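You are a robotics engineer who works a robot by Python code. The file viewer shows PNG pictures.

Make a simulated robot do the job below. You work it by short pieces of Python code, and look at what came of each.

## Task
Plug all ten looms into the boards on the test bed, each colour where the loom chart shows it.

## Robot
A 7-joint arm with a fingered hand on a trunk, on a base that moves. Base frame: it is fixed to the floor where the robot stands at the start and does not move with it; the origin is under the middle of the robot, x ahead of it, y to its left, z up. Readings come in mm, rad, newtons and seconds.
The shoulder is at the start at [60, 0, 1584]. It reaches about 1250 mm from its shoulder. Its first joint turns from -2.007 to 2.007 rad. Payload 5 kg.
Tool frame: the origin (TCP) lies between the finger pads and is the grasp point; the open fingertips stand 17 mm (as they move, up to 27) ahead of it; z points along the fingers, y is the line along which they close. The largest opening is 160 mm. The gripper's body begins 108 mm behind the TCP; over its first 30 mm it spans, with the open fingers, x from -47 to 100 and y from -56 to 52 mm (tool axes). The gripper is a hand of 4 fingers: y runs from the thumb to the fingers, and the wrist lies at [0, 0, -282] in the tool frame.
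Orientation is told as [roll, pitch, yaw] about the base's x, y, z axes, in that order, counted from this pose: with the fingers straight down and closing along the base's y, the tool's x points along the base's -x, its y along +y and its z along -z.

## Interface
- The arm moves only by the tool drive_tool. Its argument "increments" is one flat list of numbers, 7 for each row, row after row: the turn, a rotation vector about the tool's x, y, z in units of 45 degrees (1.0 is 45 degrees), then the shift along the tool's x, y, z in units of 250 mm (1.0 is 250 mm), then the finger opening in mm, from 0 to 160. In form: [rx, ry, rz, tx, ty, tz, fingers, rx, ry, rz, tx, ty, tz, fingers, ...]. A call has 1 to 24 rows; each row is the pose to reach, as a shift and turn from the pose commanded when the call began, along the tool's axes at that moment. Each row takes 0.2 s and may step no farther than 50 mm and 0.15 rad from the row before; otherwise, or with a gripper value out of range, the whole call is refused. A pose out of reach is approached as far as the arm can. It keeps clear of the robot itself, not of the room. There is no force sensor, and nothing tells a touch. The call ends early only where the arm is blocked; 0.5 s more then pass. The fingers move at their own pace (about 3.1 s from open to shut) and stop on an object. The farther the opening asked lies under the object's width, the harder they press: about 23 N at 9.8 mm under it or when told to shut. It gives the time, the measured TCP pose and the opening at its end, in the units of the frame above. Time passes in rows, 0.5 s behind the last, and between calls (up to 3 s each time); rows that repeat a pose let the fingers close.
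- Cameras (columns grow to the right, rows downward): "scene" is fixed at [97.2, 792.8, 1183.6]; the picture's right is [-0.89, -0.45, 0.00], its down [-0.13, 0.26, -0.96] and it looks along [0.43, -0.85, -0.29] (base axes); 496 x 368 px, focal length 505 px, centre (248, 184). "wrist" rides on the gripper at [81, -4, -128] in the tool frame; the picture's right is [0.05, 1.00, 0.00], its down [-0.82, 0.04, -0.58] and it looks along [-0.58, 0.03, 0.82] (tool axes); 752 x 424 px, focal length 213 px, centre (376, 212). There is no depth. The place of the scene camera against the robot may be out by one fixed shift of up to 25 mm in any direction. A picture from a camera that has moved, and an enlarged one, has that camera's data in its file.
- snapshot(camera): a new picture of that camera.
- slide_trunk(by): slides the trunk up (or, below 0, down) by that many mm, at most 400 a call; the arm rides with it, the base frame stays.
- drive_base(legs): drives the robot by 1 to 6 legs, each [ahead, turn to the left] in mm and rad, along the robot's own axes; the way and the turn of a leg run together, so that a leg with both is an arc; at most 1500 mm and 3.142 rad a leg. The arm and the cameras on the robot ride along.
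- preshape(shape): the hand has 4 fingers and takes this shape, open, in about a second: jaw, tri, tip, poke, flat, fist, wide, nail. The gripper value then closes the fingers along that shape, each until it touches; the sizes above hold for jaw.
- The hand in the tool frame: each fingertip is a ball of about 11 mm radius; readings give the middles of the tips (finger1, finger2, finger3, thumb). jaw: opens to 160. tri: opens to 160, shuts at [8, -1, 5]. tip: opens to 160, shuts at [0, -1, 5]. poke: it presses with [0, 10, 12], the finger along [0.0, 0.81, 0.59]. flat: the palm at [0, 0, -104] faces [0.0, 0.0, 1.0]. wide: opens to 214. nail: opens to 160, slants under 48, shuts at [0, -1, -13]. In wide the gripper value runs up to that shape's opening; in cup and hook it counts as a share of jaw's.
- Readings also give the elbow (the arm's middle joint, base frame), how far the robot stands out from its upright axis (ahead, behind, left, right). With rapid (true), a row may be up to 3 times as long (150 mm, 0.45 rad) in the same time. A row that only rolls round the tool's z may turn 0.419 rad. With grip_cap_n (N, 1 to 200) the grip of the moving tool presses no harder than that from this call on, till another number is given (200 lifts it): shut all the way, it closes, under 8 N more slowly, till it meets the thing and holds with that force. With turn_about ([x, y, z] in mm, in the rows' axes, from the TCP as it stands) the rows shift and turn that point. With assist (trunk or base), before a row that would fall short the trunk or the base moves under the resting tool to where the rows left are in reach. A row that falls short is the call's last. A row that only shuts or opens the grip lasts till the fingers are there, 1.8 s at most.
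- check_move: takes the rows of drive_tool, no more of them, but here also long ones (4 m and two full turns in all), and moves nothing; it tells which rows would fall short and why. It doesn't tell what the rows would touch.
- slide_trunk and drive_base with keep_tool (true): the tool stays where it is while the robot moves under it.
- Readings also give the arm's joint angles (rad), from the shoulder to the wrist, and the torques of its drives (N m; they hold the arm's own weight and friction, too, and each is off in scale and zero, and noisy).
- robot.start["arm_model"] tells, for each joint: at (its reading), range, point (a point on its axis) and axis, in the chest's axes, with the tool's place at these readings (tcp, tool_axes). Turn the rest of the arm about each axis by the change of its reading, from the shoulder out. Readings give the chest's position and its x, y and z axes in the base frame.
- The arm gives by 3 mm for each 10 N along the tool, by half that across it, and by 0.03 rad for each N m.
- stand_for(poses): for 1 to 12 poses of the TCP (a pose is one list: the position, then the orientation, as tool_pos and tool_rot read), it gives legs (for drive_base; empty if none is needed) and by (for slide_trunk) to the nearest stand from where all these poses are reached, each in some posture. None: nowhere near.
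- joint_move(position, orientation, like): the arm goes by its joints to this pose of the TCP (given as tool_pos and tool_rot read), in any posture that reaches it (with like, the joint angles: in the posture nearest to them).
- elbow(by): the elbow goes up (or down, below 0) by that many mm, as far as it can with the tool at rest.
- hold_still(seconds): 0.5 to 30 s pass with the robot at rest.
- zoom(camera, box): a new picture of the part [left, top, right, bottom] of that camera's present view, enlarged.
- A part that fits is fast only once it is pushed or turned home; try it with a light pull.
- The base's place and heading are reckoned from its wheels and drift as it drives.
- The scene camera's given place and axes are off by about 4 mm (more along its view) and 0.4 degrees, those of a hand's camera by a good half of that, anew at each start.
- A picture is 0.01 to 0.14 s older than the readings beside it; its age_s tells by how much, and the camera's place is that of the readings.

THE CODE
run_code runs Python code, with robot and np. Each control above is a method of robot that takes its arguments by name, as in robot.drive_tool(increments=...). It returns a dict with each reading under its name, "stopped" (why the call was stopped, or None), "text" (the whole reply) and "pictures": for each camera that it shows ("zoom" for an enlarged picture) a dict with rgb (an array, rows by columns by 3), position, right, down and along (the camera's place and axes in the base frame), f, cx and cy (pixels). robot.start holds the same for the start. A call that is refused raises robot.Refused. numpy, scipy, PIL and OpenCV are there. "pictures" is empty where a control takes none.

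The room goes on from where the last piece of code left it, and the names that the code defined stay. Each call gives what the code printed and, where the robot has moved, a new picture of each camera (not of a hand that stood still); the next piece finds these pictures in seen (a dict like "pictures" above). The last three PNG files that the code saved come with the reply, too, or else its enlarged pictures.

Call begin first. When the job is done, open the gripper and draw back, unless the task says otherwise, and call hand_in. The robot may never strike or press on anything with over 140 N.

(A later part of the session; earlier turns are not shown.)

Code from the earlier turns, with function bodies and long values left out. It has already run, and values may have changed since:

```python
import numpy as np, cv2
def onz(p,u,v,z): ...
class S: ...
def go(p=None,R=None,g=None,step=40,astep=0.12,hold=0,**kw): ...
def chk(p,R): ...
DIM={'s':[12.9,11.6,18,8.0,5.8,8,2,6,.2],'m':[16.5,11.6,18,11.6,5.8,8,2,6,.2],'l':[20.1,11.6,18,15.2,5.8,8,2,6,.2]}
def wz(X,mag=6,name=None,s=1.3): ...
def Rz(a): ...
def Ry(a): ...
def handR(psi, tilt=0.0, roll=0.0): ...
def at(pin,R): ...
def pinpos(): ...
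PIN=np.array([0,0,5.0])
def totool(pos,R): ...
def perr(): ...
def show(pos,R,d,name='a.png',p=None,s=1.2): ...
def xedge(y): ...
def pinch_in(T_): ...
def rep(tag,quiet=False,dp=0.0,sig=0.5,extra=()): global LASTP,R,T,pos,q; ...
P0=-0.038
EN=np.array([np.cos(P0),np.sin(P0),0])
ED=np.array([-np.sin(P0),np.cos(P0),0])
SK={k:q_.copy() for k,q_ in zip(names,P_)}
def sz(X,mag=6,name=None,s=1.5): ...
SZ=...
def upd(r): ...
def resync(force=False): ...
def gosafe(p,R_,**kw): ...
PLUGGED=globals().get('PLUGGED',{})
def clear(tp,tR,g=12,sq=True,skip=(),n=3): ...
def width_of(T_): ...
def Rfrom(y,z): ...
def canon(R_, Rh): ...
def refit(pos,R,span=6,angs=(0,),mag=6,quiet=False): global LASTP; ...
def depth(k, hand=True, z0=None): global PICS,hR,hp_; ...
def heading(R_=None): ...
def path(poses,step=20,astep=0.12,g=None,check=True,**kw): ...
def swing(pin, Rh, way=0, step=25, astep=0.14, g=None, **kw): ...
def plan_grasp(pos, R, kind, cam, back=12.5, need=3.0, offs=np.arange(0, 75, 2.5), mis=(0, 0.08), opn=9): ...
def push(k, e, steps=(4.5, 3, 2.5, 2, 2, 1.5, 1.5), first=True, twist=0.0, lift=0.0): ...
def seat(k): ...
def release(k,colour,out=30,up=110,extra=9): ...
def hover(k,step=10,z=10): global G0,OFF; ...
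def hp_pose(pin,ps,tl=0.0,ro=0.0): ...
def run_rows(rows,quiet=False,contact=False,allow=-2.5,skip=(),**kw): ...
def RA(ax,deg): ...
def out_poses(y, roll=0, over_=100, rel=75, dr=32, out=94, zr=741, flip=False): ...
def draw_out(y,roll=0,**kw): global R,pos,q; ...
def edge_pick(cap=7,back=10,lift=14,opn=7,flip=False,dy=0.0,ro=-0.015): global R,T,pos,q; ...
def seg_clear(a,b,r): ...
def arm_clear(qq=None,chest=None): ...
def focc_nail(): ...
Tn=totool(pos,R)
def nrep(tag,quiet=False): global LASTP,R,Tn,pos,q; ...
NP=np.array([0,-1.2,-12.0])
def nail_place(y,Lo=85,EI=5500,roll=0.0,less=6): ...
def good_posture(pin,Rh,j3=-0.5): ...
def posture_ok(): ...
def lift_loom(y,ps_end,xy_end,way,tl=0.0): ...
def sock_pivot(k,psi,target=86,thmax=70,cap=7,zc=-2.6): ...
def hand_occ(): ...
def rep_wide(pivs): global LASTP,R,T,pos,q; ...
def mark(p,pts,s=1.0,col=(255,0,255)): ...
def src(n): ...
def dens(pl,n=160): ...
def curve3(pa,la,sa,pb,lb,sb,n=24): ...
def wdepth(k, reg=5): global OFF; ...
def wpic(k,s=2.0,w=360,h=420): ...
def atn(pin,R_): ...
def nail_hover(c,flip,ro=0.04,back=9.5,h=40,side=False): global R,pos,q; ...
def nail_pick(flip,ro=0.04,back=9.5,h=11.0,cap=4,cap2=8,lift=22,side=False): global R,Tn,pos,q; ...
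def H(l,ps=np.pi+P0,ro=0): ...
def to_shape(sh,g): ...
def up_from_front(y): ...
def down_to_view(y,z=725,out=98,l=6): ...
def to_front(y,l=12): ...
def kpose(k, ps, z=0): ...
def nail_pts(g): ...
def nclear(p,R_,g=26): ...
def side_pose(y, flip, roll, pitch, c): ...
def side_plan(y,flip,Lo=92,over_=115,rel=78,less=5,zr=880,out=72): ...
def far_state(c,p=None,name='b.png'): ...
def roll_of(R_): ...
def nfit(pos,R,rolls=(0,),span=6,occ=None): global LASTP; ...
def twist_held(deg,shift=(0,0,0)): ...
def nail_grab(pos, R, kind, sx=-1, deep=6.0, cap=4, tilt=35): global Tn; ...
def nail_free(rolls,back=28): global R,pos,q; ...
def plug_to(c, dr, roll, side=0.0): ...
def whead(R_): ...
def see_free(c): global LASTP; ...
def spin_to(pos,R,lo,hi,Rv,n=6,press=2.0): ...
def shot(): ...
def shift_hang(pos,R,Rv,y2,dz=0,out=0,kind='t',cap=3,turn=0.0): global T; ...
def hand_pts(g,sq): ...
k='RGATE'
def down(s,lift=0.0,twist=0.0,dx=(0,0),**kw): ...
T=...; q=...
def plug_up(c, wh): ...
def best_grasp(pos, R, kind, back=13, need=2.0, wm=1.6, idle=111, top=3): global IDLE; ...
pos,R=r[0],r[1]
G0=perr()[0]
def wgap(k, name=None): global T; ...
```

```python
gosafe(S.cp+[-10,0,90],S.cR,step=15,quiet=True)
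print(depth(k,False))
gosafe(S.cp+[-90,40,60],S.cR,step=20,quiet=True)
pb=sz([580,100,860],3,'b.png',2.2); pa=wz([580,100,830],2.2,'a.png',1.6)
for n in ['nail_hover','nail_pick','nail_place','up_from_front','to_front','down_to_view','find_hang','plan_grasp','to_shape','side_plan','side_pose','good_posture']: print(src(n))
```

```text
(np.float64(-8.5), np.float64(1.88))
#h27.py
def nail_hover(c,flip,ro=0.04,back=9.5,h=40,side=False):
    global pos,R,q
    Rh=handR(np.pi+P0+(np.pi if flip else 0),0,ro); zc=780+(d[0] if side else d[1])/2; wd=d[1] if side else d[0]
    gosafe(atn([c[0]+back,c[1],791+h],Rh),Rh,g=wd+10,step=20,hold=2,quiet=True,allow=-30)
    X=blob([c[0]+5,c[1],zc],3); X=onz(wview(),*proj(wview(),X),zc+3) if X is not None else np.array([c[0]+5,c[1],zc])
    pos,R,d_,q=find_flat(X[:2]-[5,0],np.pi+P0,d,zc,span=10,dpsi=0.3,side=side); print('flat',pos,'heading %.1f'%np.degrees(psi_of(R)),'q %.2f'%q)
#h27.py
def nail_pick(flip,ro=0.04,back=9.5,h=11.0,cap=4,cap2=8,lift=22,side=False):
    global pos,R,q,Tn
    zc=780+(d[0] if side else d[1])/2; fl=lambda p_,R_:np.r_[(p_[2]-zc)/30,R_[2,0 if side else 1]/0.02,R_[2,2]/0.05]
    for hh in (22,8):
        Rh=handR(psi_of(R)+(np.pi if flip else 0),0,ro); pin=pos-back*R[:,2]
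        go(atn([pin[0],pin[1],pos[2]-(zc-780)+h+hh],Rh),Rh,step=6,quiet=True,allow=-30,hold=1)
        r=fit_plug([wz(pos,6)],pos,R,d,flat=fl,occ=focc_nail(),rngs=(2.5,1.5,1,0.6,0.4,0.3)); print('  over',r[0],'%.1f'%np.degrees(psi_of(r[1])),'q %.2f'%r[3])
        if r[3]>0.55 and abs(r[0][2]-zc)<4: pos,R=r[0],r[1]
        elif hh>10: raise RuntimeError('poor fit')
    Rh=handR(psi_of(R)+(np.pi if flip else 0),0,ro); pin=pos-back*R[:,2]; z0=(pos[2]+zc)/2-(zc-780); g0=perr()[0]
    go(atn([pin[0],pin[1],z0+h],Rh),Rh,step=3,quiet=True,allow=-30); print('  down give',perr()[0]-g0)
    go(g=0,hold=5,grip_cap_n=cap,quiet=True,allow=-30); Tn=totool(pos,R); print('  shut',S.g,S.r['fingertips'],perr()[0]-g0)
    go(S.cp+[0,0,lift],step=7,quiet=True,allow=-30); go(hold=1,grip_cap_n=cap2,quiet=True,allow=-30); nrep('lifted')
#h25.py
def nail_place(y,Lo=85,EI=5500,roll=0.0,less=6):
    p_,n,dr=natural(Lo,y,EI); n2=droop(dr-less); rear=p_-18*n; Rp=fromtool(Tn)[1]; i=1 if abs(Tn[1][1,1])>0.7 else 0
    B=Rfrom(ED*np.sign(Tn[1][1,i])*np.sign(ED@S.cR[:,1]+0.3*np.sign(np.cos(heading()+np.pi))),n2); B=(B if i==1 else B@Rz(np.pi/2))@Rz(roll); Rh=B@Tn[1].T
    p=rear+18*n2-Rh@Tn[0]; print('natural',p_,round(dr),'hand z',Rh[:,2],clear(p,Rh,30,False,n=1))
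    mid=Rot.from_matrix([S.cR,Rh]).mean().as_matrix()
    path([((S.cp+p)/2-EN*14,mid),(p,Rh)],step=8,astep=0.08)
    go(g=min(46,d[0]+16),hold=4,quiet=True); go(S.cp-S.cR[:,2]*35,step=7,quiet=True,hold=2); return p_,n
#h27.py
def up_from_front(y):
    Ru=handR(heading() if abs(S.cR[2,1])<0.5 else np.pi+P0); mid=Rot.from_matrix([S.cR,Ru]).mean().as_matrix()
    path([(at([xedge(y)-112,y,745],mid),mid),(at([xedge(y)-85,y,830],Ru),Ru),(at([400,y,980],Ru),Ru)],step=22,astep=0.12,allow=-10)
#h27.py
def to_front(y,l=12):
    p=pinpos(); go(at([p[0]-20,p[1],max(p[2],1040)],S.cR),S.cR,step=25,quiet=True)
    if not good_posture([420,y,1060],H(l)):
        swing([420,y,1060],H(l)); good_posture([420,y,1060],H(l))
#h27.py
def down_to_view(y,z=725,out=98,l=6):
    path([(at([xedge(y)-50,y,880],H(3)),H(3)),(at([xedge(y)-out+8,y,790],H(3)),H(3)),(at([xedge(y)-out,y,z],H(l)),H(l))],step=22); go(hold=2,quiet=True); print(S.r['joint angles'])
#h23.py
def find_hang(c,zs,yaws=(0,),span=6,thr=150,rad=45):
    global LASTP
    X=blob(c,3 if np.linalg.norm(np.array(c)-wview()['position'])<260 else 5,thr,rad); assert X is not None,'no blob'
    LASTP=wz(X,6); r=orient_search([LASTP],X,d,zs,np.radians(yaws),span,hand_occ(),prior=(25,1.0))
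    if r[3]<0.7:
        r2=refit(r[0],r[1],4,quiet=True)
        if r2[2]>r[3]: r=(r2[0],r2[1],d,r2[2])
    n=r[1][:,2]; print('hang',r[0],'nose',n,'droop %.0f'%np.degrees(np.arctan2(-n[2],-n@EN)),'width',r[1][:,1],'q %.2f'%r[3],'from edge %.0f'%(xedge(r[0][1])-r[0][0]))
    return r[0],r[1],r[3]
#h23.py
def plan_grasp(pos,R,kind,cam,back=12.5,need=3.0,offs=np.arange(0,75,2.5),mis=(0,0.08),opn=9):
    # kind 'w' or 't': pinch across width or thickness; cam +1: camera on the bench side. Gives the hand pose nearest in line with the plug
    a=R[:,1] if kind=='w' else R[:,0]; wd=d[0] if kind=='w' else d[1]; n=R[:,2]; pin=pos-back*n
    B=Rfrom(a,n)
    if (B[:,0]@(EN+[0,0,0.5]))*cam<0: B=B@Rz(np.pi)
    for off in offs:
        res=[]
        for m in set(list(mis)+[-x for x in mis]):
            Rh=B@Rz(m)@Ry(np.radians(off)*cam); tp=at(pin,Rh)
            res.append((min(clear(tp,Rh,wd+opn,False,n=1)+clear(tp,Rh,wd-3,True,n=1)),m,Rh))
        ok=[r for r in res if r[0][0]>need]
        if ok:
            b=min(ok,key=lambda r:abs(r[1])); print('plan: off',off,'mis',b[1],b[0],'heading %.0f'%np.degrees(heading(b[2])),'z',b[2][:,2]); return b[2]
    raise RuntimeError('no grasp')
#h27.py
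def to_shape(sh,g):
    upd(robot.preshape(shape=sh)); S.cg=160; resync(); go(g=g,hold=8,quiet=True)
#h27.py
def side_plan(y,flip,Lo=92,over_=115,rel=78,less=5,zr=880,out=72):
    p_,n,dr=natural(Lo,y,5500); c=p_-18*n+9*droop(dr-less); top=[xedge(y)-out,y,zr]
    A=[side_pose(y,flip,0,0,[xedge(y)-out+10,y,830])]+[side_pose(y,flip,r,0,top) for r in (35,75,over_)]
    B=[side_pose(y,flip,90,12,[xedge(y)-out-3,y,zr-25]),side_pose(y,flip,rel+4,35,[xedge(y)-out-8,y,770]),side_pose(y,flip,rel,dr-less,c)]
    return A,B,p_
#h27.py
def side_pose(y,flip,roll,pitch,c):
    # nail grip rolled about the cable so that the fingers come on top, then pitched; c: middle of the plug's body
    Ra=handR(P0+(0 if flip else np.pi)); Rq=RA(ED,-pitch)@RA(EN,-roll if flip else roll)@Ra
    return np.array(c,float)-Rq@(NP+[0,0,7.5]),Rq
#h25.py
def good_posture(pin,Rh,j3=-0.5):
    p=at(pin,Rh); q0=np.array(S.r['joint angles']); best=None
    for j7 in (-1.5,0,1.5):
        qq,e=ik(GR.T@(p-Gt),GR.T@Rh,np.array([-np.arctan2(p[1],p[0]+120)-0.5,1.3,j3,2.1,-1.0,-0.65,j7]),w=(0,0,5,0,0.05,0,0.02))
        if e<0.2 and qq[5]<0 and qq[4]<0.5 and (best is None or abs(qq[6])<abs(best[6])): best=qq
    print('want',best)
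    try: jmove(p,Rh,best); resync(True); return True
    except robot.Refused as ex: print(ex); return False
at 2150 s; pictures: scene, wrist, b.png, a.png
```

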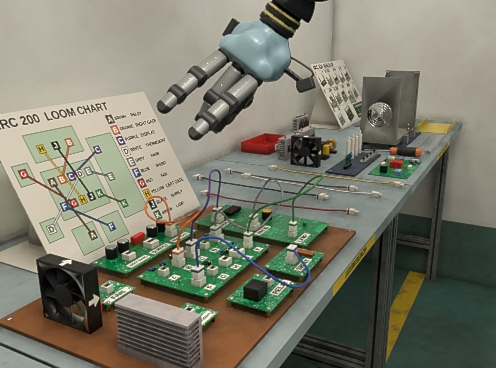

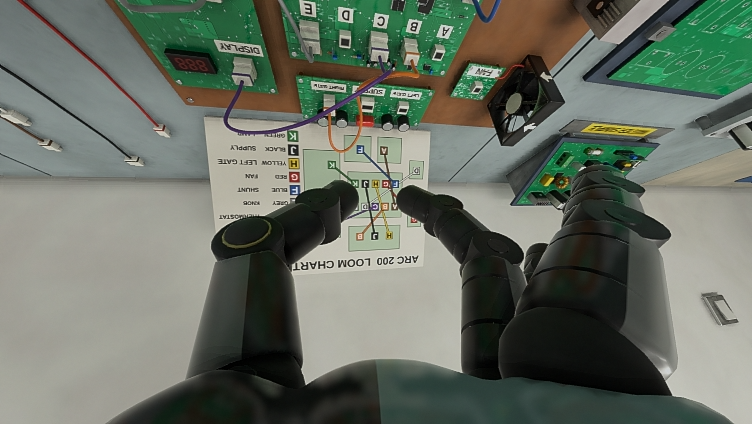

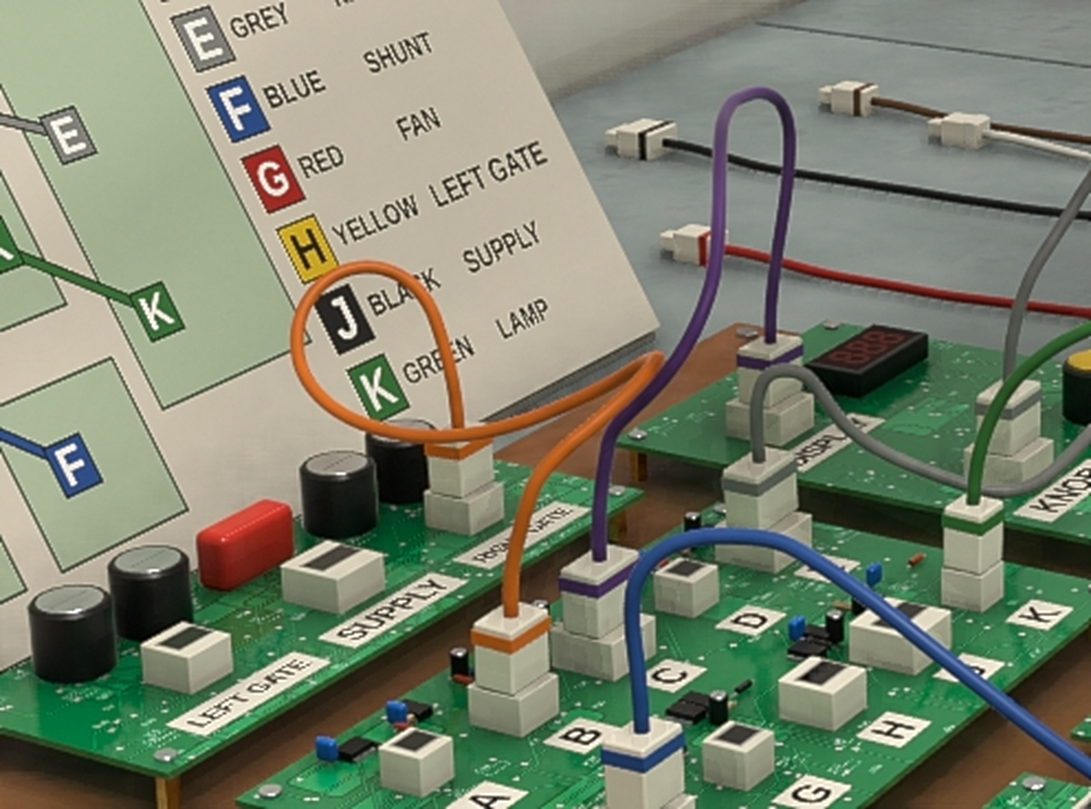

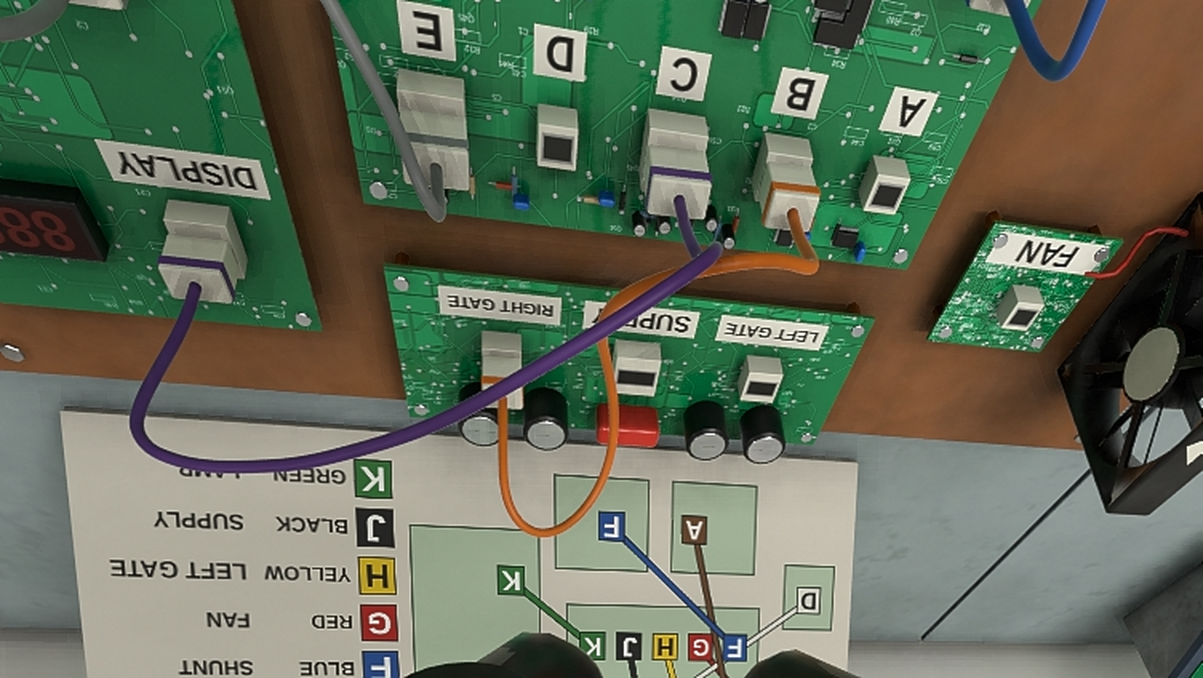

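```python
code='''
def hclear(k,ps,lean,ro,back,plugged=None,tipz=-8,n=2,mis=0):
    # clearance of the hand that holds a plug in socket k; ps: heading in degrees from the bed's axes; lean>0: camera low
    global PLUGGED
    keep=dict(PLUGGED)
    if plugged is not None: PLUGGED.update({x:'?' for x in plugged})
    try:
        dd=DIM[SZ[k]]; wd=(dd[0] if round(ps/90)%2==0 else dd[1]) if back<20 else 4
        Rh=handR(np.radians(ps+mis)+P0,-np.radians(lean),ro); return clear(at(SK[k]+[0,0,back+8+tipz],Rh),Rh,max(wd-3,1),True,skip=(k,),n=n)
    finally: PLUGGED.clear(); PLUGGED.update(keep)
'''
open('/workdir/runs/start0/h28.py','a').write(code); exec(code,globals())
print(DIM,SZ); print(src('_hp0'))
def tab(k,ps,pl,leans=(0,15,30),ros=(0,0.1,0.2),backs=(13,15.5)):
    print(k,ps,pl)
    for b in backs:
        for l in leans: print('   back',b,'lean',l,[hclear(k,ps,l,ro,b,pl,n=1)[0] for ro in ros])
tab('J',0,[],ros=(-0.1,0,0.1)); tab('J',0,['H'],backs=(15.5,19,27),ros=(-0.1,0,0.1)); tab('H',0,['J'],backs=(15.5,19),ros=(-0.1,0,0.1,0.2)); tab('SUPPLY',-90,[]); tab('SUPPLY',180,['LGATE']); tab('LGATE',180,['SUPPLY','A'])
```

```text
{'s': [12.9, 11.6, 18, 8.0, 5.8, 8, 2, 6, 0.2], 'm': [16.5, 11.6, 18, 11.6, 5.8, 8, 2, 6, 0.2], 'l': [20.1, 11.6, 18, 15.2, 5.8, 8, 2, 6, 0.2]} {'A': 's', 'B': 'm', 'C': 'l', 'D': 's', 'E': 'l', 'F': 'm', 'G': 's', 'H': 'm', 'J': 'l', 'K': 's', 'RELAY': 's', 'RGATE': 'm', 'DISPLAY': 'l', 'THERMO': 's', 'KNOB': 'l', 'SHUNT': 'm', 'FAN': 's', 'LGATE': 'm', 'SUPPLY': 'l', 'LAMP': 's'}
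#?? _hp0
J 0 []
   back 13 lean 0 [(-7.5, 'f2', 'Kplug'), (-4.7, 'f2', 'Kplug'), (-2.0, 'f2', 'Kplug')]
   back 13 lean 15 [(-7.8, 'f2', 'Kplug'), (-4.9, 'f2', 'Kplug'), (-2.2, 'f2', 'Kplug')]
   back 13 lean 30 [(-10.8, 'idle+30', 'lampb'), (-5.5, 'f2', 'Kplug'), (-2.9, 'f2', 'Kplug')]
   back 15.5 lean 0 [(-5.5, 'f2', 'Kplug'), (-2.9, 'f2', 'Kplug'), (-0.4, 'f2', 'Kplug')]
   back 15.5 lean 15 [(-5.7, 'f2', 'Kplug'), (-3.1, 'f2', 'Kplug'), (-0.6, 'f2', 'Kplug')]
   back 15.5 lean 30 [(-9.2, 'idle+30', 'lampb'), (-3.8, 'f2', 'Kplug'), (-1.0, 'f2', 'Kplug')]
J 0 ['H']
   back 15.5 lean 0 [(-5.5, 'f2', 'Kplug'), (-3.7, 'th', 'Hplug'), (-5.5, 'th', 'Hplug')]
   back 15.5 lean 15 [(-5.7, 'f2', 'Kplug'), (-3.9, 'th', 'Hplug'), (-5.7, 'th', 'Hplug')]
   back 15.5 lean 30 [(-9.2, 'idle+30', 'lampb'), (-4.2, 'th', 'Hplug'), (-6.3, 'th', 'Hplug')]
   back 19 lean 0 [(-2.8, 'f2', 'Kplug'), (-2.1, 'th', 'Hplug'), (-3.6, 'th', 'Hplug')]
   back 19 lean 15 [(-3.0, 'f2', 'Kplug'), (-2.2, 'th', 'Hplug'), (-3.8, 'th', 'Hplug')]
   back 19 lean 30 [(-5.8, 'idle+30', 'lampb'), (-2.3, 'th', 'Hplug'), (-4.1, 'th', 'Hplug')]
   back 27 lean 0 [(8.9, 'idle+30', 'KNOBplug'), (8.8, 'th', 'Hplug'), (7.9, 'th', 'Hplug')]
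   back 27 lean 15 [(8.8, 'f2', 'Kplug'), (8.5, 'idle+30', 'KNOBplug'), (7.9, 'th', 'Hplug')]
   back 27 lean 30 [(2.2, 'idle+30', 'lampb'), (8.6, 'idle+30', 'KNOBplug'), (7.6, 'th', 'Hplug')]
H 0 ['J']
   back 15.5 lean 0 [(-6.6, 'f2', 'Jplug'), (-4.0, 'f2', 'Jplug'), (-1.9, 'f2', 'Jplug'), (0.1, 'f2', 'Jplug')]
   back 15.5 lean 15 [(-6.8, 'f2', 'Jplug'), (-4.2, 'f2', 'Jplug'), (-2.1, 'f2', 'Jplug'), (0.0, 'f2', 'Jplug')]
   back 15.5 lean 30 [(-9.3, 'idle+30', 'main'), (-4.9, 'f2', 'Jplug'), (-2.5, 'f2', 'Jplug'), (-0.3, 'f2', 'Jplug')]
   back 19 lean 0 [(-3.8, 'f2', 'Jplug'), (-1.6, 'f2', 'Jplug'), (0.4, 'f2', 'Jplug'), (2.2, 'f2', 'Jplug')]
   back 19 lean 15 [(-3.9, 'f2', 'Jplug'), (-1.8, 'f2', 'Jplug'), (0.3, 'f2', 'Jplug'), (2.2, 'f2', 'Jplug')]
   back 19 lean 30 [(-5.8, 'idle+30', 'main'), (-2.2, 'f2', 'Jplug'), (0.0, 'f2', 'Jplug'), (1.9, 'f2', 'Jplug')]
SUPPLY -90 []
   back 13 lean 0 [(-9.7, 'idle-30', 'Bplug'), (-6.3, 'idle-30', 'Bplug'), (-1.3, 'th', 'red')]
   back 13 lean 15 [(-7.3, 'idle-30', 'Bplug'), (-0.4, 'th', 'red'), (-1.3, 'th', 'red')]
   back 13 lean 30 [(-5.5, 'idle+30', 'D'), (-0.5, 'idle+30', 'D'), (-1.3, 'th', 'red')]
   back 15.5 lean 0 [(-9.7, 'idle-30', 'Bplug'), (-3.9, 'idle-30', 'Bplug'), (0.4, 'th', 'red')]
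   back 15.5 lean 15 [(-5.2, 'idle-30', 'Bplug'), (1.5, 'th', 'red'), (0.4, 'th', 'red')]
   back 15.5 lean 30 [(-4.4, 'idle+30', 'D'), (1.4, 'th', 'red'), (0.3, 'th', 'red')]
SUPPLY 180 ['LGATE']
   back 13 lean 0 [(3.4, 'idle-30', 'cap1'), (7.5, 'th', 'RGATEplug'), (3.5, 'th', 'RGATEplug')]
   back 13 lean 15 [(5.6, 'idle+30', 'gates'), (7.0, 'th', 'RGATEplug'), (3.0, 'th', 'RGATEplug')]
   back 13 lean 30 [(-1.7, 'idle+30', 'gates'), (6.6, 'th', 'RGATEplug'), (3.2, 'th', 'RGATEplug')]
   back 15.5 lean 0 [(4.6, 'idle-30', 'cap1'), (9.2, 'th', 'RGATEplug'), (5.4, 'th', 'RGATEplug')]
   back 15.5 lean 15 [(8.0, 'f2', 'LGATEplug'), (8.7, 'th', 'RGATEplug'), (4.9, 'th', 'RGATEplug')]
   back 15.5 lean 30 [(0.8, 'idle+30', 'gates'), (8.1, 'th', 'RGATEplug'), (4.7, 'th', 'RGATEplug')]
LGATE 180 ['SUPPLY', 'A']
   back 13 lean 0 [(7.7, 'idle+30', 'FAN'), (7.6, 'th', 'SUPPLYplug'), (3.7, 'th', 'SUPPLYplug')]
   back 13 lean 15 [(4.4, 'idle+30', 'FAN'), (7.1, 'th', 'SUPPLYplug'), (3.2, 'th', 'SUPPLYplug')]
   back 13 lean 30 [(-1.7, 'idle+30', 'fanb'), (6.7, 'th', 'SUPPLYplug'), (3.3, 'th', 'SUPPLYplug')]
   back 15.5 lean 0 [(9.4, 'th', 'cap2'), (8.8, 'th', 'cap2'), (5.6, 'th', 'SUPPLYplug')]
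   back 15.5 lean 15 [(5.4, 'idle+30', 'FAN'), (8.8, 'th', 'SUPPLYplug'), (5.1, 'th', 'SUPPLYplug')]
   back 15.5 lean 30 [(0.8, 'idle+30', 'fanb'), (8.2, 'th', 'SUPPLYplug'), (4.9, 'th', 'SUPPLYplug')]
at 2150 s; pictures: none, as the robot has not moved
```

```python
print(pinpos(),S.r['joint angles'])
go(at([480,60,1070],H(10)),H(10),step=25,quiet=True)
swing([400,-380,1060],handR(P0),step=30); print(S.r['joint angles'])
d=np.array(DIM['s'],float)
to_shape('nail',d[0]+10)
go(atn([400,-400,930],handR(P0)),handR(P0),step=25,quiet=True,hold=2,allow=-30); print(S.r['joint angles'])
pa=wz([480,-410,785],1.6,'a.png',1.8); pb=sz([500,-400,790],3,'b.png',2.2)
```

```text
[ 518.85   99.56 1027.68] [-0.45, 0.803, -0.335, 2.241, -0.476, -0.546, -0.88]
[0.384, 0.773, -0.281, 1.855, 0.372, 0.565, 0.668]
[0.478, 1.03, -0.192, 1.745, 0.426, 0.41, 0.602]
at 2165 s; pictures: scene, wrist, a.png, b.png
```

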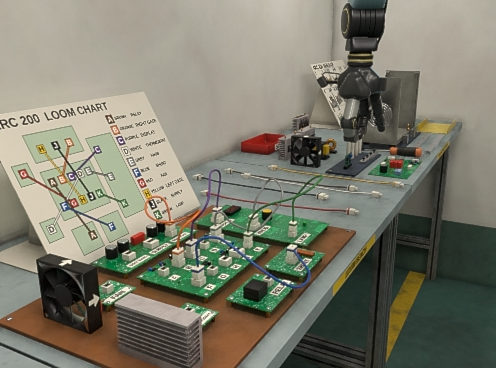

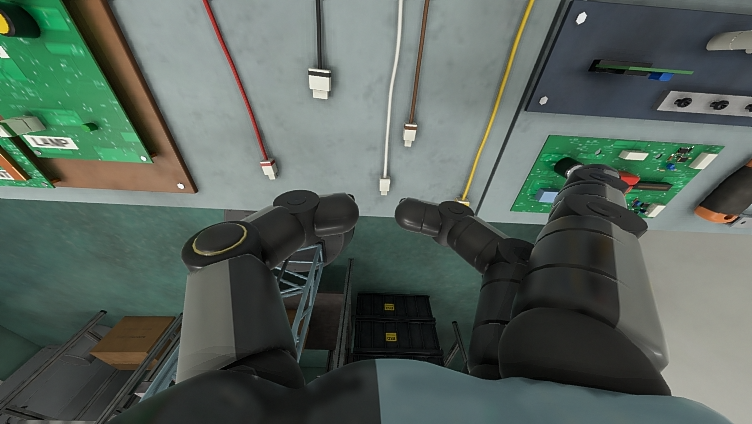

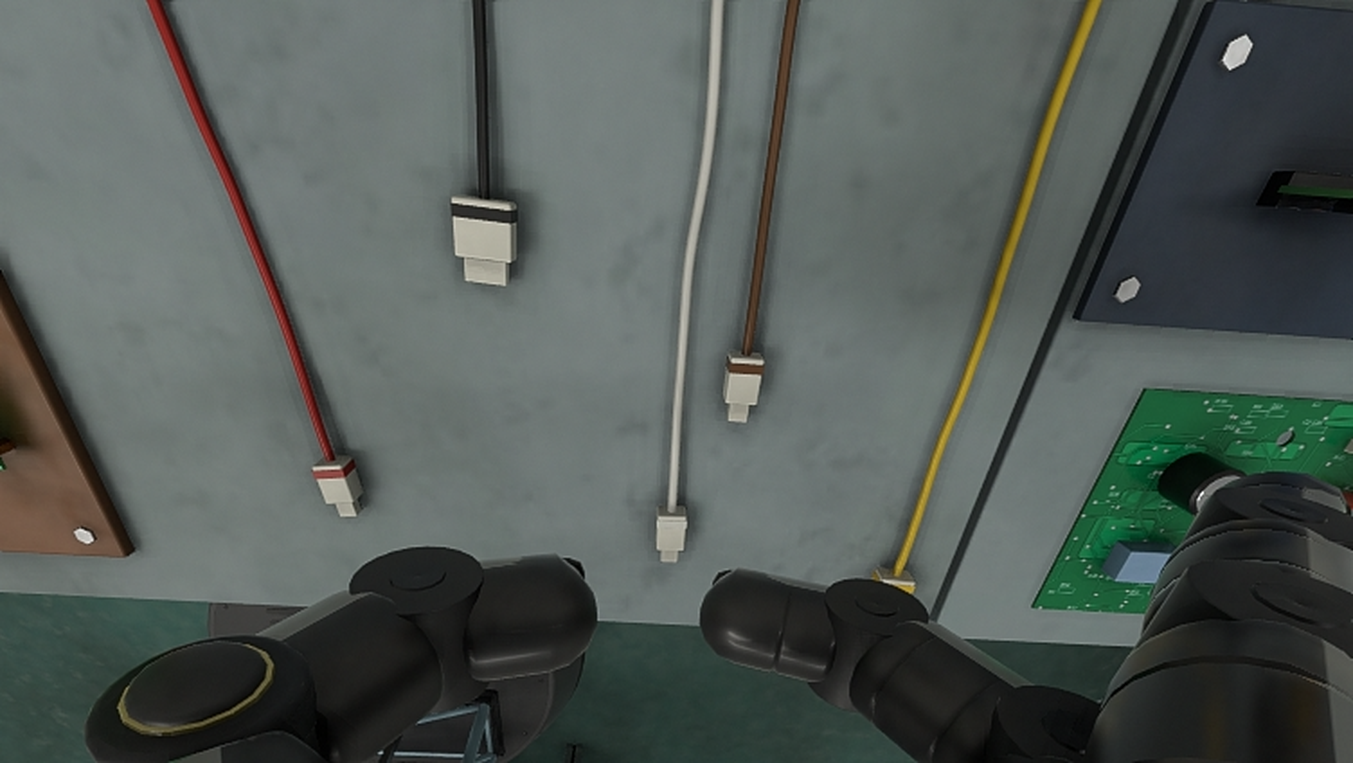

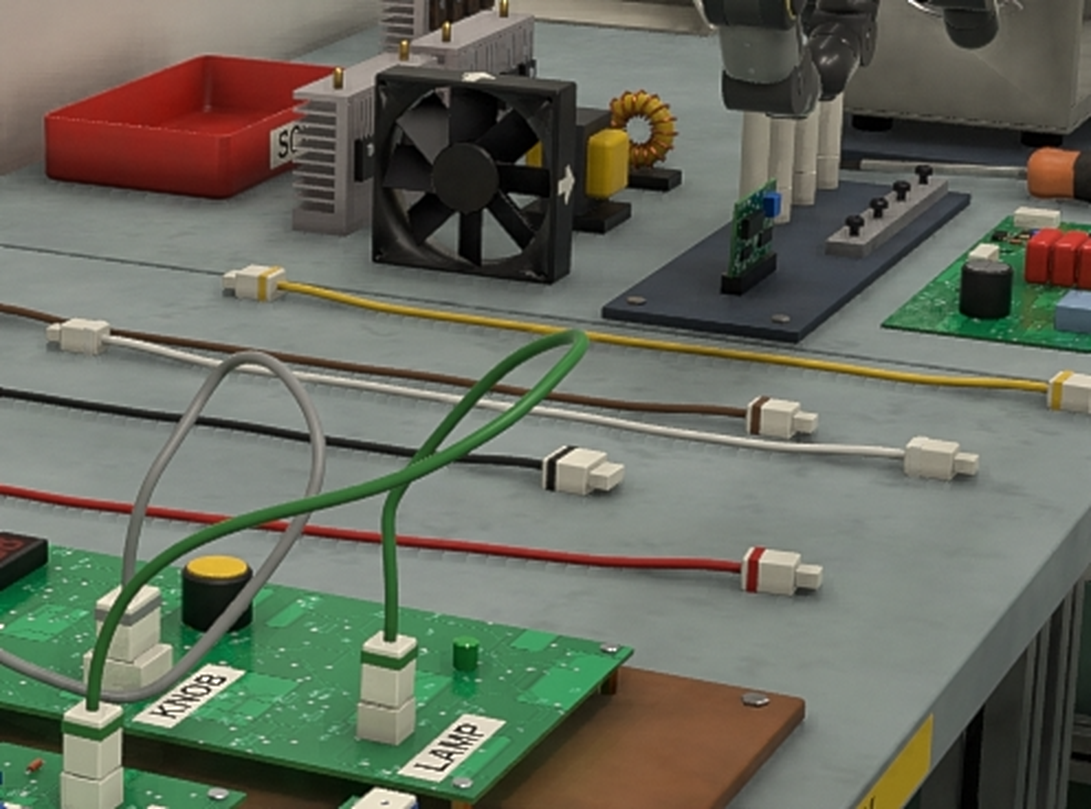

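```python
for n in ['nclear','atn','nrep','nfit','focc_nail','natural','droop','nail_grab','nail_free']: print(src(n))
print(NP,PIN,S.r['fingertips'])
P,Rr,N=hand_pts(1,True)
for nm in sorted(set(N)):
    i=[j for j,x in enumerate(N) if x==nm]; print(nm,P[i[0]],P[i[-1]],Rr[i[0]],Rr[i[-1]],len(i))
for uv in [(670,535),(895,585),(742,385),(338,485),(484,232)]: print(onz(pa,uv[0]/1.8,uv[1]/1.8,790))
```

```text
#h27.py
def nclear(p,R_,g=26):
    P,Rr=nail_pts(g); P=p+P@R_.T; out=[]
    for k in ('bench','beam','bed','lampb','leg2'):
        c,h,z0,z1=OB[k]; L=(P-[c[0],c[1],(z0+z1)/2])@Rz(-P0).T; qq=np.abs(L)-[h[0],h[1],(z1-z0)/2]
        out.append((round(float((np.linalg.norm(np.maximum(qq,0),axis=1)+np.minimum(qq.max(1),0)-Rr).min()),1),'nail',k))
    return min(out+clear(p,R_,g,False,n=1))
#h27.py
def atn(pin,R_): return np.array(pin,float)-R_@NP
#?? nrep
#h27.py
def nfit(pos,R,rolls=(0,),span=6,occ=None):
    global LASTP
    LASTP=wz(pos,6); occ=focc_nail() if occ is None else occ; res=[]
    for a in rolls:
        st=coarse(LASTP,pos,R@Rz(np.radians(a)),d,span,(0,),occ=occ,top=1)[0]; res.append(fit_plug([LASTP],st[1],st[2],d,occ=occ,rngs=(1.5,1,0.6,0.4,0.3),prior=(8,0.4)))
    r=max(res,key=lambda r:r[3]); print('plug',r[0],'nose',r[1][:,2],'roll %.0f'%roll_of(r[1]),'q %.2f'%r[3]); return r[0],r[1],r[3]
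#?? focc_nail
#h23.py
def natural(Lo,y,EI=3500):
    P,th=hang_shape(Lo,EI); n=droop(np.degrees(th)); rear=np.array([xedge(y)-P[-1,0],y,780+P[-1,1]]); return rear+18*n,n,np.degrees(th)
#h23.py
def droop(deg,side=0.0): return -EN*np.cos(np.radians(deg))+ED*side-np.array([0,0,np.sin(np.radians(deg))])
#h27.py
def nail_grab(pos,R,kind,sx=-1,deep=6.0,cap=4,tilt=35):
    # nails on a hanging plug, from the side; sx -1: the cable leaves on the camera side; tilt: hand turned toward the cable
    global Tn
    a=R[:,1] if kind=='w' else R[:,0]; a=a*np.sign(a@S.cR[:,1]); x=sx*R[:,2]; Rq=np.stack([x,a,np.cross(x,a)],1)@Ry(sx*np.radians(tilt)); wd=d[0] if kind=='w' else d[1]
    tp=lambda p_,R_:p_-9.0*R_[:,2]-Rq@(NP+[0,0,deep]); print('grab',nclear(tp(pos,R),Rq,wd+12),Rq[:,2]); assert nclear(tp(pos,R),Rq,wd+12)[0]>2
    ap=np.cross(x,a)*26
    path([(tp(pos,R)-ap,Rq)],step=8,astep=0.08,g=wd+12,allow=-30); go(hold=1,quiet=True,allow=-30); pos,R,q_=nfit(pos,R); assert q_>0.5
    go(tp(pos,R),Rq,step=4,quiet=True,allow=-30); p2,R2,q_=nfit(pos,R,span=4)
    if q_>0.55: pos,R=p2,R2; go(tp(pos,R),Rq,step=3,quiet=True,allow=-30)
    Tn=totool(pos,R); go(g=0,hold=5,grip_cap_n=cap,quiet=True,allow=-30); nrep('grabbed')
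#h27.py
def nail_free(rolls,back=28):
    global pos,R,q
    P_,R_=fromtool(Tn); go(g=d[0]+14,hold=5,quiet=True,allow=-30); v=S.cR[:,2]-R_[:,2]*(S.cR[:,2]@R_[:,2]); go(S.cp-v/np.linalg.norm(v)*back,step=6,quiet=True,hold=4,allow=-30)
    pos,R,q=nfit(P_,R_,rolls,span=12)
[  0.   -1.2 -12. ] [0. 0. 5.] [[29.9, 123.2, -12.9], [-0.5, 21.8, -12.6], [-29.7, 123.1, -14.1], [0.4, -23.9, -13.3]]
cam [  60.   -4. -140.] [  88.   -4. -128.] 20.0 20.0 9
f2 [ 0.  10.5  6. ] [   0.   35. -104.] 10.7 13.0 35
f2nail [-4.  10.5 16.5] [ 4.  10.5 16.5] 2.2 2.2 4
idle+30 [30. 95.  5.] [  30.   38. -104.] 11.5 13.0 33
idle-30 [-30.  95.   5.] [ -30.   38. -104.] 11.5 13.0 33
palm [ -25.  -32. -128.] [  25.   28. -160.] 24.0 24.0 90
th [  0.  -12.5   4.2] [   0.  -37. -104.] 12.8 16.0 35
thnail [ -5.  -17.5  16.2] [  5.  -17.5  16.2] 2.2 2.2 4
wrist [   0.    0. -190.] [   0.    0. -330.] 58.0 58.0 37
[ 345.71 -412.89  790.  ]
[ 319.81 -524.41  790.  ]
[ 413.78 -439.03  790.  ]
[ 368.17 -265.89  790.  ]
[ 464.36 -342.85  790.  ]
at 2165 s; pictures: none, as the robot has not moved
```

```python
nail_hover([342,-413],True,ro=0.18)
assert q>0.55
nail_pick(True,ro=0.18,h=12.3)
show(pos,R,d)
```

```text
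flat [ 337.86 -414.81  784.2 ] heading 179.5 q 0.73
  over [ 339.27 -413.62  785.1 ] 179.7 q 0.76
  over [ 337.96 -412.88  784.69] 179.5 q 0.76
  down give [-0.82  2.02  0.94]
  shut 8.2 [[29.9, 106.7, -2.0], [0.4, 12.8, -12.3], [-30.5, 108.6, -2.7], [0.5, -17.5, -14.3]] [-0.51  2.12  0.34]
lifted g 6.7 pin [ 7.79  0.07 -8.55] piv -179 q 0.72
at 2174 s; pictures: scene, wrist, a.png
```

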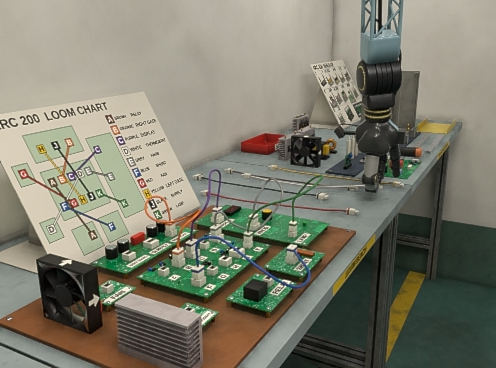

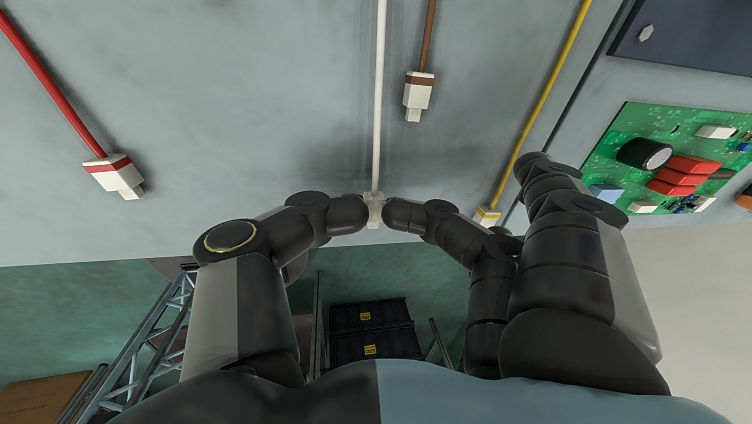

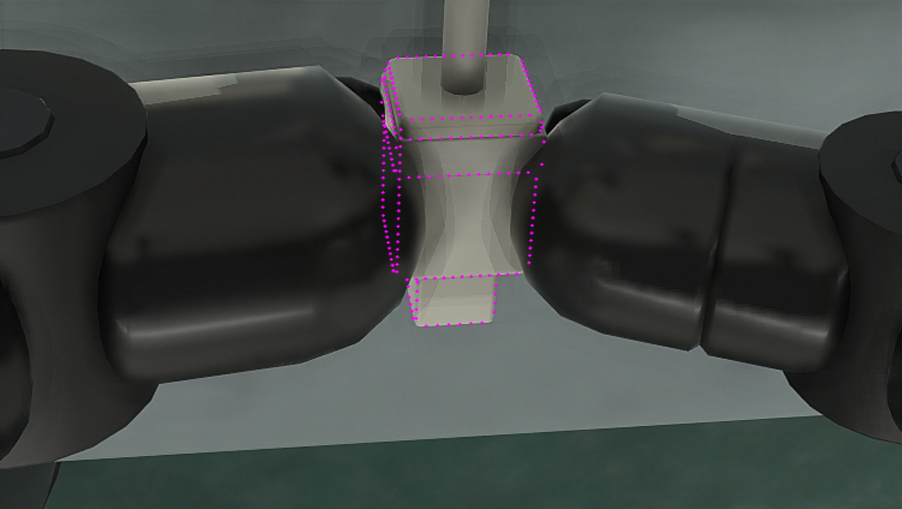

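```python
y=-400; Rq=handR(P0,0,0.04)
path([(atn([xedge(y)-5,y-6,822],S.cR),S.cR),(atn([xedge(y)-62,y,815],Rq),Rq)],step=10,astep=0.05,allow=-30); nrep('out'); print(Tn[1],S.r['joint angles'])
p_,n_=nail_place(y,Lo=95)
pos,R,q=nfit(p_,Rfrom(ED,n_),span=14); print(xedge(pos[1])-pos[0],S.r['joint angles']); show(pos,R,d)
```

```text
out g 6.8 pin [ 7.87  0.18 -8.56] piv -179 q 0.67
[[ 0.02 -0.   -1.  ]
 [ 0.16 -0.99  0.01]
 [-0.99 -0.16 -0.02]] [0.791, 1.164, -0.024, 1.967, 0.307, -0.016, 0.471]
natural [ 226.75 -399.72  689.47] 66 hand z [ 0.86 -0.2  -0.48] [(55.6, 'th', 'bench')]
plug [ 225.15 -399.95  689.06] nose [-0.39  0.02 -0.92] roll 177 q 0.80
64.44927089868443 [1.534, 1.696, 0.159, 1.868, -1.073, -1.068, 0.969]
at 2186 s; pictures: scene, wrist, a.png
```

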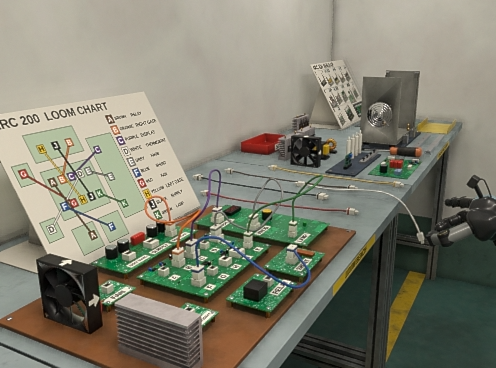

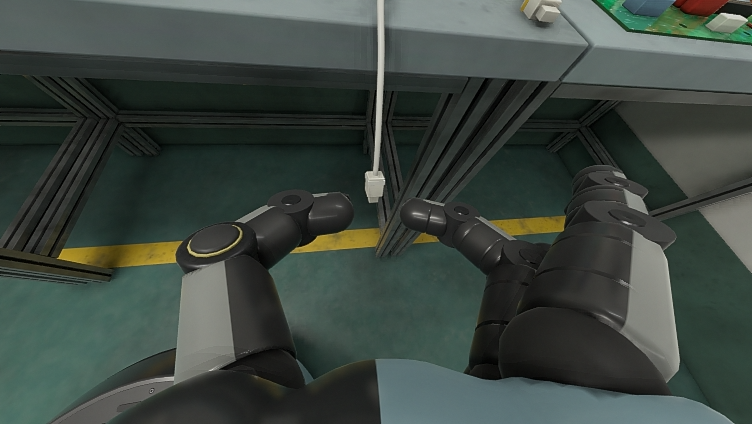

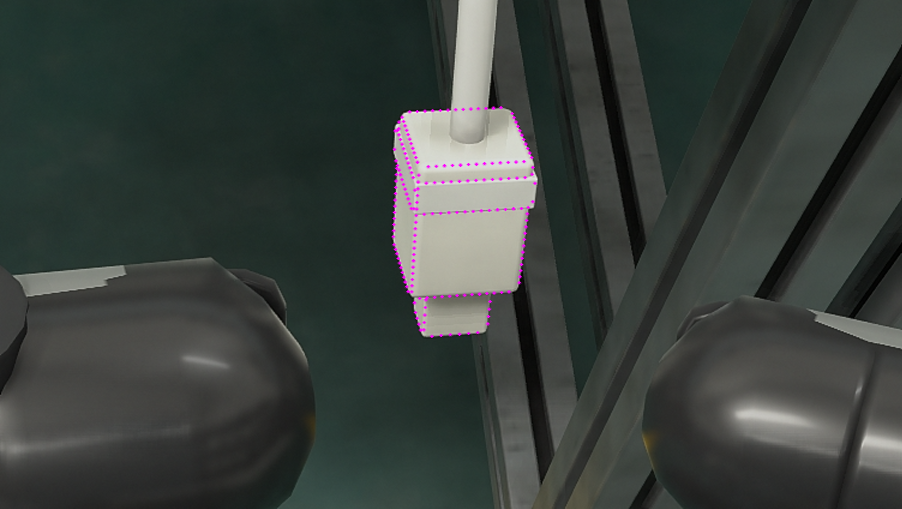

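```python
HP,HR=pos.copy(),R.copy()
up_from_front(y); to_shape('tip',d[0]+12)
to_front(y); print(S.r['joint angles'])
down_to_view(y)
pos,R,q=nfit(HP,HR,span=10,occ=hand_occ()); show(pos,R,d)
Rg=plan_grasp(pos,R,'w',-1,back=13)
```

```text
want [ 0.3   0.8  -0.5   1.91 -2.11 -0.55  0.05]
joint move None [-0.53 -1.26 -0.28] [0.298, 0.794, -0.464, 1.913, -2.143, -0.532, 0.075]
resync [-0.53 -1.26 -0.28] [-2.92  1.6   3.28]
[0.298, 0.794, -0.464, 1.913, -2.143, -0.532, 0.075]
[1.288, 1.368, 0.363, 1.948, -2.204, 0.326, -0.557]
plug [ 224.3  -402.28  689.56] nose [-0.37  0.03 -0.93] roll 177 q 0.70
plan: off 10.0 mis -0.08 (6.5, 'idle-30', 'bench') heading 185 z [-0.2   0.04 -0.98]
at 2207 s; pictures: scene, wrist, a.png
```

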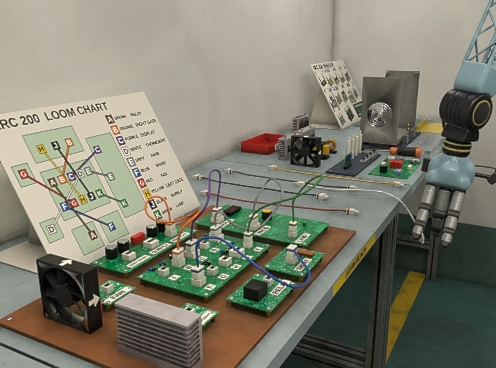

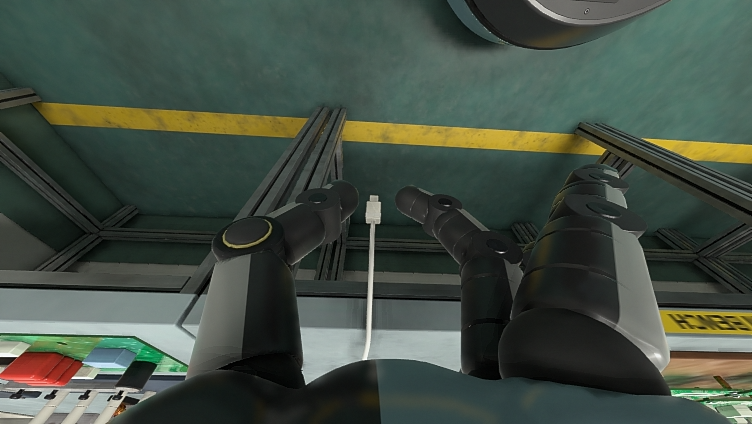

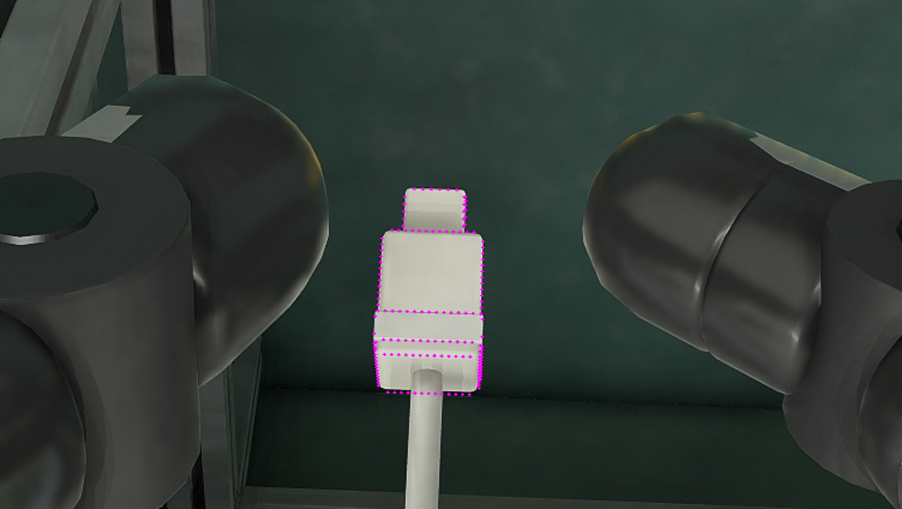

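```python
k='THERMO'
tab(k,0,[],leans=(0,10,20,30),ros=(0,0.1,0.2,0.3),backs=(13,28))
tab(k,180,[],leans=(10,20),ros=(0,0.1,0.2),backs=(13,28))
for ps in (-30,-20,-10,10,20,30): print(ps,hclear(k,0,12,0,28,mis=ps))
print(S.r['joint angles'])
```

```text
THERMO 0 []
   back 13 lean 0 [(-6.3, 'idle+30', 'Fplug'), (-4.6, 'idle+30', 'Fplug'), (-6.7, 'th', 'sink'), (-13.6, 'th', 'sink')]
   back 13 lean 10 [(-7.7, 'idle+30', 'Fplug'), (-5.9, 'idle+30', 'Fplug'), (-7.2, 'th', 'sink'), (-13.6, 'th', 'sink')]
   back 13 lean 20 [(-10.1, 'idle+30', 'Fplug'), (-6.9, 'idle+30', 'Fplug'), (-8.4, 'th', 'sink'), (-14.9, 'th', 'sink')]
   back 13 lean 30 [(-12.8, 'idle+30', 'Fplug'), (-9.2, 'idle+30', 'Fplug'), (-11.4, 'th', 'sink'), (-17.8, 'th', 'sink')]
   back 28 lean 0 [(-0.2, 'idle+30', 'Fplug'), (8.5, 'idle+30', 'Fplug'), (8.0, 'th', 'sink'), (2.1, 'th', 'sink')]
   back 28 lean 10 [(-4.0, 'idle+30', 'Fplug'), (3.8, 'idle+30', 'Fplug'), (7.5, 'th', 'sink'), (1.7, 'th', 'sink')]
   back 28 lean 20 [(-5.0, 'idle+30', 'Fplug'), (0.2, 'idle+30', 'Fplug'), (6.4, 'th', 'sink'), (0.3, 'th', 'sink')]
   back 28 lean 30 [(-5.9, 'idle+30', 'Fplug'), (-1.1, 'idle+30', 'Fplug'), (4.2, 'th', 'sink'), (-1.9, 'th', 'sink')]
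THERMO 180 []
   back 13 lean 10 [(-21.7, 'idle+30', 'sink'), (-20.2, 'idle+30', 'sink'), (-18.2, 'idle+30', 'sink')]
   back 13 lean 20 [(-24.7, 'idle+30', 'sink'), (-23.1, 'idle+30', 'sink'), (-20.9, 'idle+30', 'sink')]
   back 28 lean 10 [(-17.0, 'idle+30', 'sink'), (-15.0, 'idle+30', 'sink'), (-12.2, 'idle+30', 'sink')]
   back 28 lean 20 [(-19.5, 'idle+30', 'sink'), (-16.9, 'idle+30', 'sink'), (-13.6, 'idle+30', 'sink')]
-30 [(8.8, 'idle+30', 'cube'), (21.2, 'idle+30', 'relayb')]
-20 [(11.2, 'idle-30', 'cube'), (22.3, 'th', 'sink')]
-10 [(11.2, 'idle-30', 'cube'), (11.6, 'idle+30', 'Fplug')]
10 [(-7.9, 'idle+30', 'Fplug'), (10.1, 'idle+30', 'F')]
20 [(2.3, 'idle+30', 'Fplug'), (12.7, 'idle+30', 'F')]
30 [(9.6, 'idle-30', 'Fplug'), (19.0, 'th', 'sink')]
[1.288, 1.368, 0.363, 1.948, -2.204, 0.326, -0.557]
at 2207 s; pictures: none, as the robot has not moved
```

```python
code='''
def cplan(pos,R,yaw,back=28.3,need=4.0,offs=np.arange(0,60,2.5),quiet=False):
    # hand pose for a pinch on the cable just behind the plug; yaw: degrees to the left (seen from above) from a pinch across the width
    n=R[:,2]; pin=pos-back*n; B=Rfrom(R[:,1],n)
    if B[:,0]@EN>0: B=B@Rz(np.pi)
    for off in offs:
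        Rh=B@Rz(-np.radians(yaw))@Ry(-np.radians(off)); tp=at(pin,Rh); c=min(clear(tp,Rh,22,False,n=1)+clear(tp,Rh,1,True,n=1))
        if c[0]>need:
            if not quiet: print('plan: yaw',yaw,'off',off,c,'heading %.0f'%np.degrees(heading(Rh)),'z',Rh[:,2])
            return Rh
    print('no grasp at yaw',yaw)
def cgrasp(pos,R,Rh,back=28.3,cap=6,opn=22):
    global T
    R=canon(R,Rh); pinof=lambda p_,R_:p_-back*R_[:,2]
    gosafe(at(pinof(pos,R)+Rh[:,0]*16-Rh[:,2]*4,Rh),Rh,g=opn,step=8,astep=0.08,hold=2,quiet=True)
    pos,R,q_=refit(pos,R,8); assert q_>0.5
    go(at(pinof(pos,R),Rh),Rh,step=3,quiet=True)
    for it in range(2):
        p2,R2,q_=refit(pos,R,4,quiet=True); e=pinof(p2,R2)-pinpos(); print('around',pinch_in(totool(p2,R2)),round(q_,2))
        if q_<0.55: break
        pos,R=p2,R2
        if np.linalg.norm(e)>0.3: go(at(pinof(pos,R),Rh),Rh,step=3,quiet=True)
        if np.linalg.norm(e)<1.2: break
    T=totool(pos,R); go(g=9,hold=3,quiet=True); go(g=0,hold=5,grip_cap_n=cap,quiet=True); rep('closed',sig=1.5)
'''
open('/workdir/runs/start0/h28.py','a').write(code); exec(code,globals())
print(src('canon')); print(src('fingers_occ')); print(src('hand_occ')); print(src('pinch_in'))
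for yw in (0,20,30,35): cplan(pos,R,yw)
for l in (0,10,20): print(l,[hclear(k,0,l,0,28.3,mis=m,n=1) for m in (25,30,35,40)])
Rg=cplan(pos,R,32,offs=np.arange(10,60,2.5)); print(chk(at(pos-28*R[:,2],Rg),Rg)[:300])
```

```text
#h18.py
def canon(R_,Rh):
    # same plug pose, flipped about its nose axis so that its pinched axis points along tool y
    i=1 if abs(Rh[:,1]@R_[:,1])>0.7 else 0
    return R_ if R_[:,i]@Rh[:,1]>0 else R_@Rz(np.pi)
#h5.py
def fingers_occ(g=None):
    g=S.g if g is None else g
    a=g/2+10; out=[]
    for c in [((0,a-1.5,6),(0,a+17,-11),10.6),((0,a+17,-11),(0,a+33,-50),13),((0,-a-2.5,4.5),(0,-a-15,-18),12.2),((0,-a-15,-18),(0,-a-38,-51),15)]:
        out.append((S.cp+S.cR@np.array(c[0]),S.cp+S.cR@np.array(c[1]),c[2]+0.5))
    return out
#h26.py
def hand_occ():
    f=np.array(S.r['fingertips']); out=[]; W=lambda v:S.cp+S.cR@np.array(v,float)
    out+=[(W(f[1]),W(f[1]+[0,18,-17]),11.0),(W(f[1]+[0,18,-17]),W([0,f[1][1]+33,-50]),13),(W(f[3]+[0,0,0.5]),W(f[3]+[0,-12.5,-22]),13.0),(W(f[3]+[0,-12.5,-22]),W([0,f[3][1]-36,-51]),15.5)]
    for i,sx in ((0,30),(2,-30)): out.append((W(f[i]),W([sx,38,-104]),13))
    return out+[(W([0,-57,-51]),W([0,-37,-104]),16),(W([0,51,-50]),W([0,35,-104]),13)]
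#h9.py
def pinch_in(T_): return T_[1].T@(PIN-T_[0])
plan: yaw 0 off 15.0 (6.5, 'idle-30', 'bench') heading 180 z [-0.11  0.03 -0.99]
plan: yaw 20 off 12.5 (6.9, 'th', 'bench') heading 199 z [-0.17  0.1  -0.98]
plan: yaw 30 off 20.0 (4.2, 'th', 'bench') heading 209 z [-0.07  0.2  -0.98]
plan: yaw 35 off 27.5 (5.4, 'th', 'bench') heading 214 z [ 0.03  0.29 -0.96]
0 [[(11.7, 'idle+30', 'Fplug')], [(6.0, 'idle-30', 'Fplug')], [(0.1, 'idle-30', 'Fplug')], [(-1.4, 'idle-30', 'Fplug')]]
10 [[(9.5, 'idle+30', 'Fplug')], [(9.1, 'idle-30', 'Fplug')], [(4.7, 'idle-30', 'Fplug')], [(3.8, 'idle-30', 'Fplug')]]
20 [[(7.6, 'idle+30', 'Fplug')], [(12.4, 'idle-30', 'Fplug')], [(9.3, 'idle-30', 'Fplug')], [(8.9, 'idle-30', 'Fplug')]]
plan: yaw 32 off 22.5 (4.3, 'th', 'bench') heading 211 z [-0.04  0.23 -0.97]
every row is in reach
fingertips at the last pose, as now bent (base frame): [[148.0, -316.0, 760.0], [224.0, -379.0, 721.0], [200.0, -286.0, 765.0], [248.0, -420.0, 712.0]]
at 2207 s; pictures: scene, wrist
```

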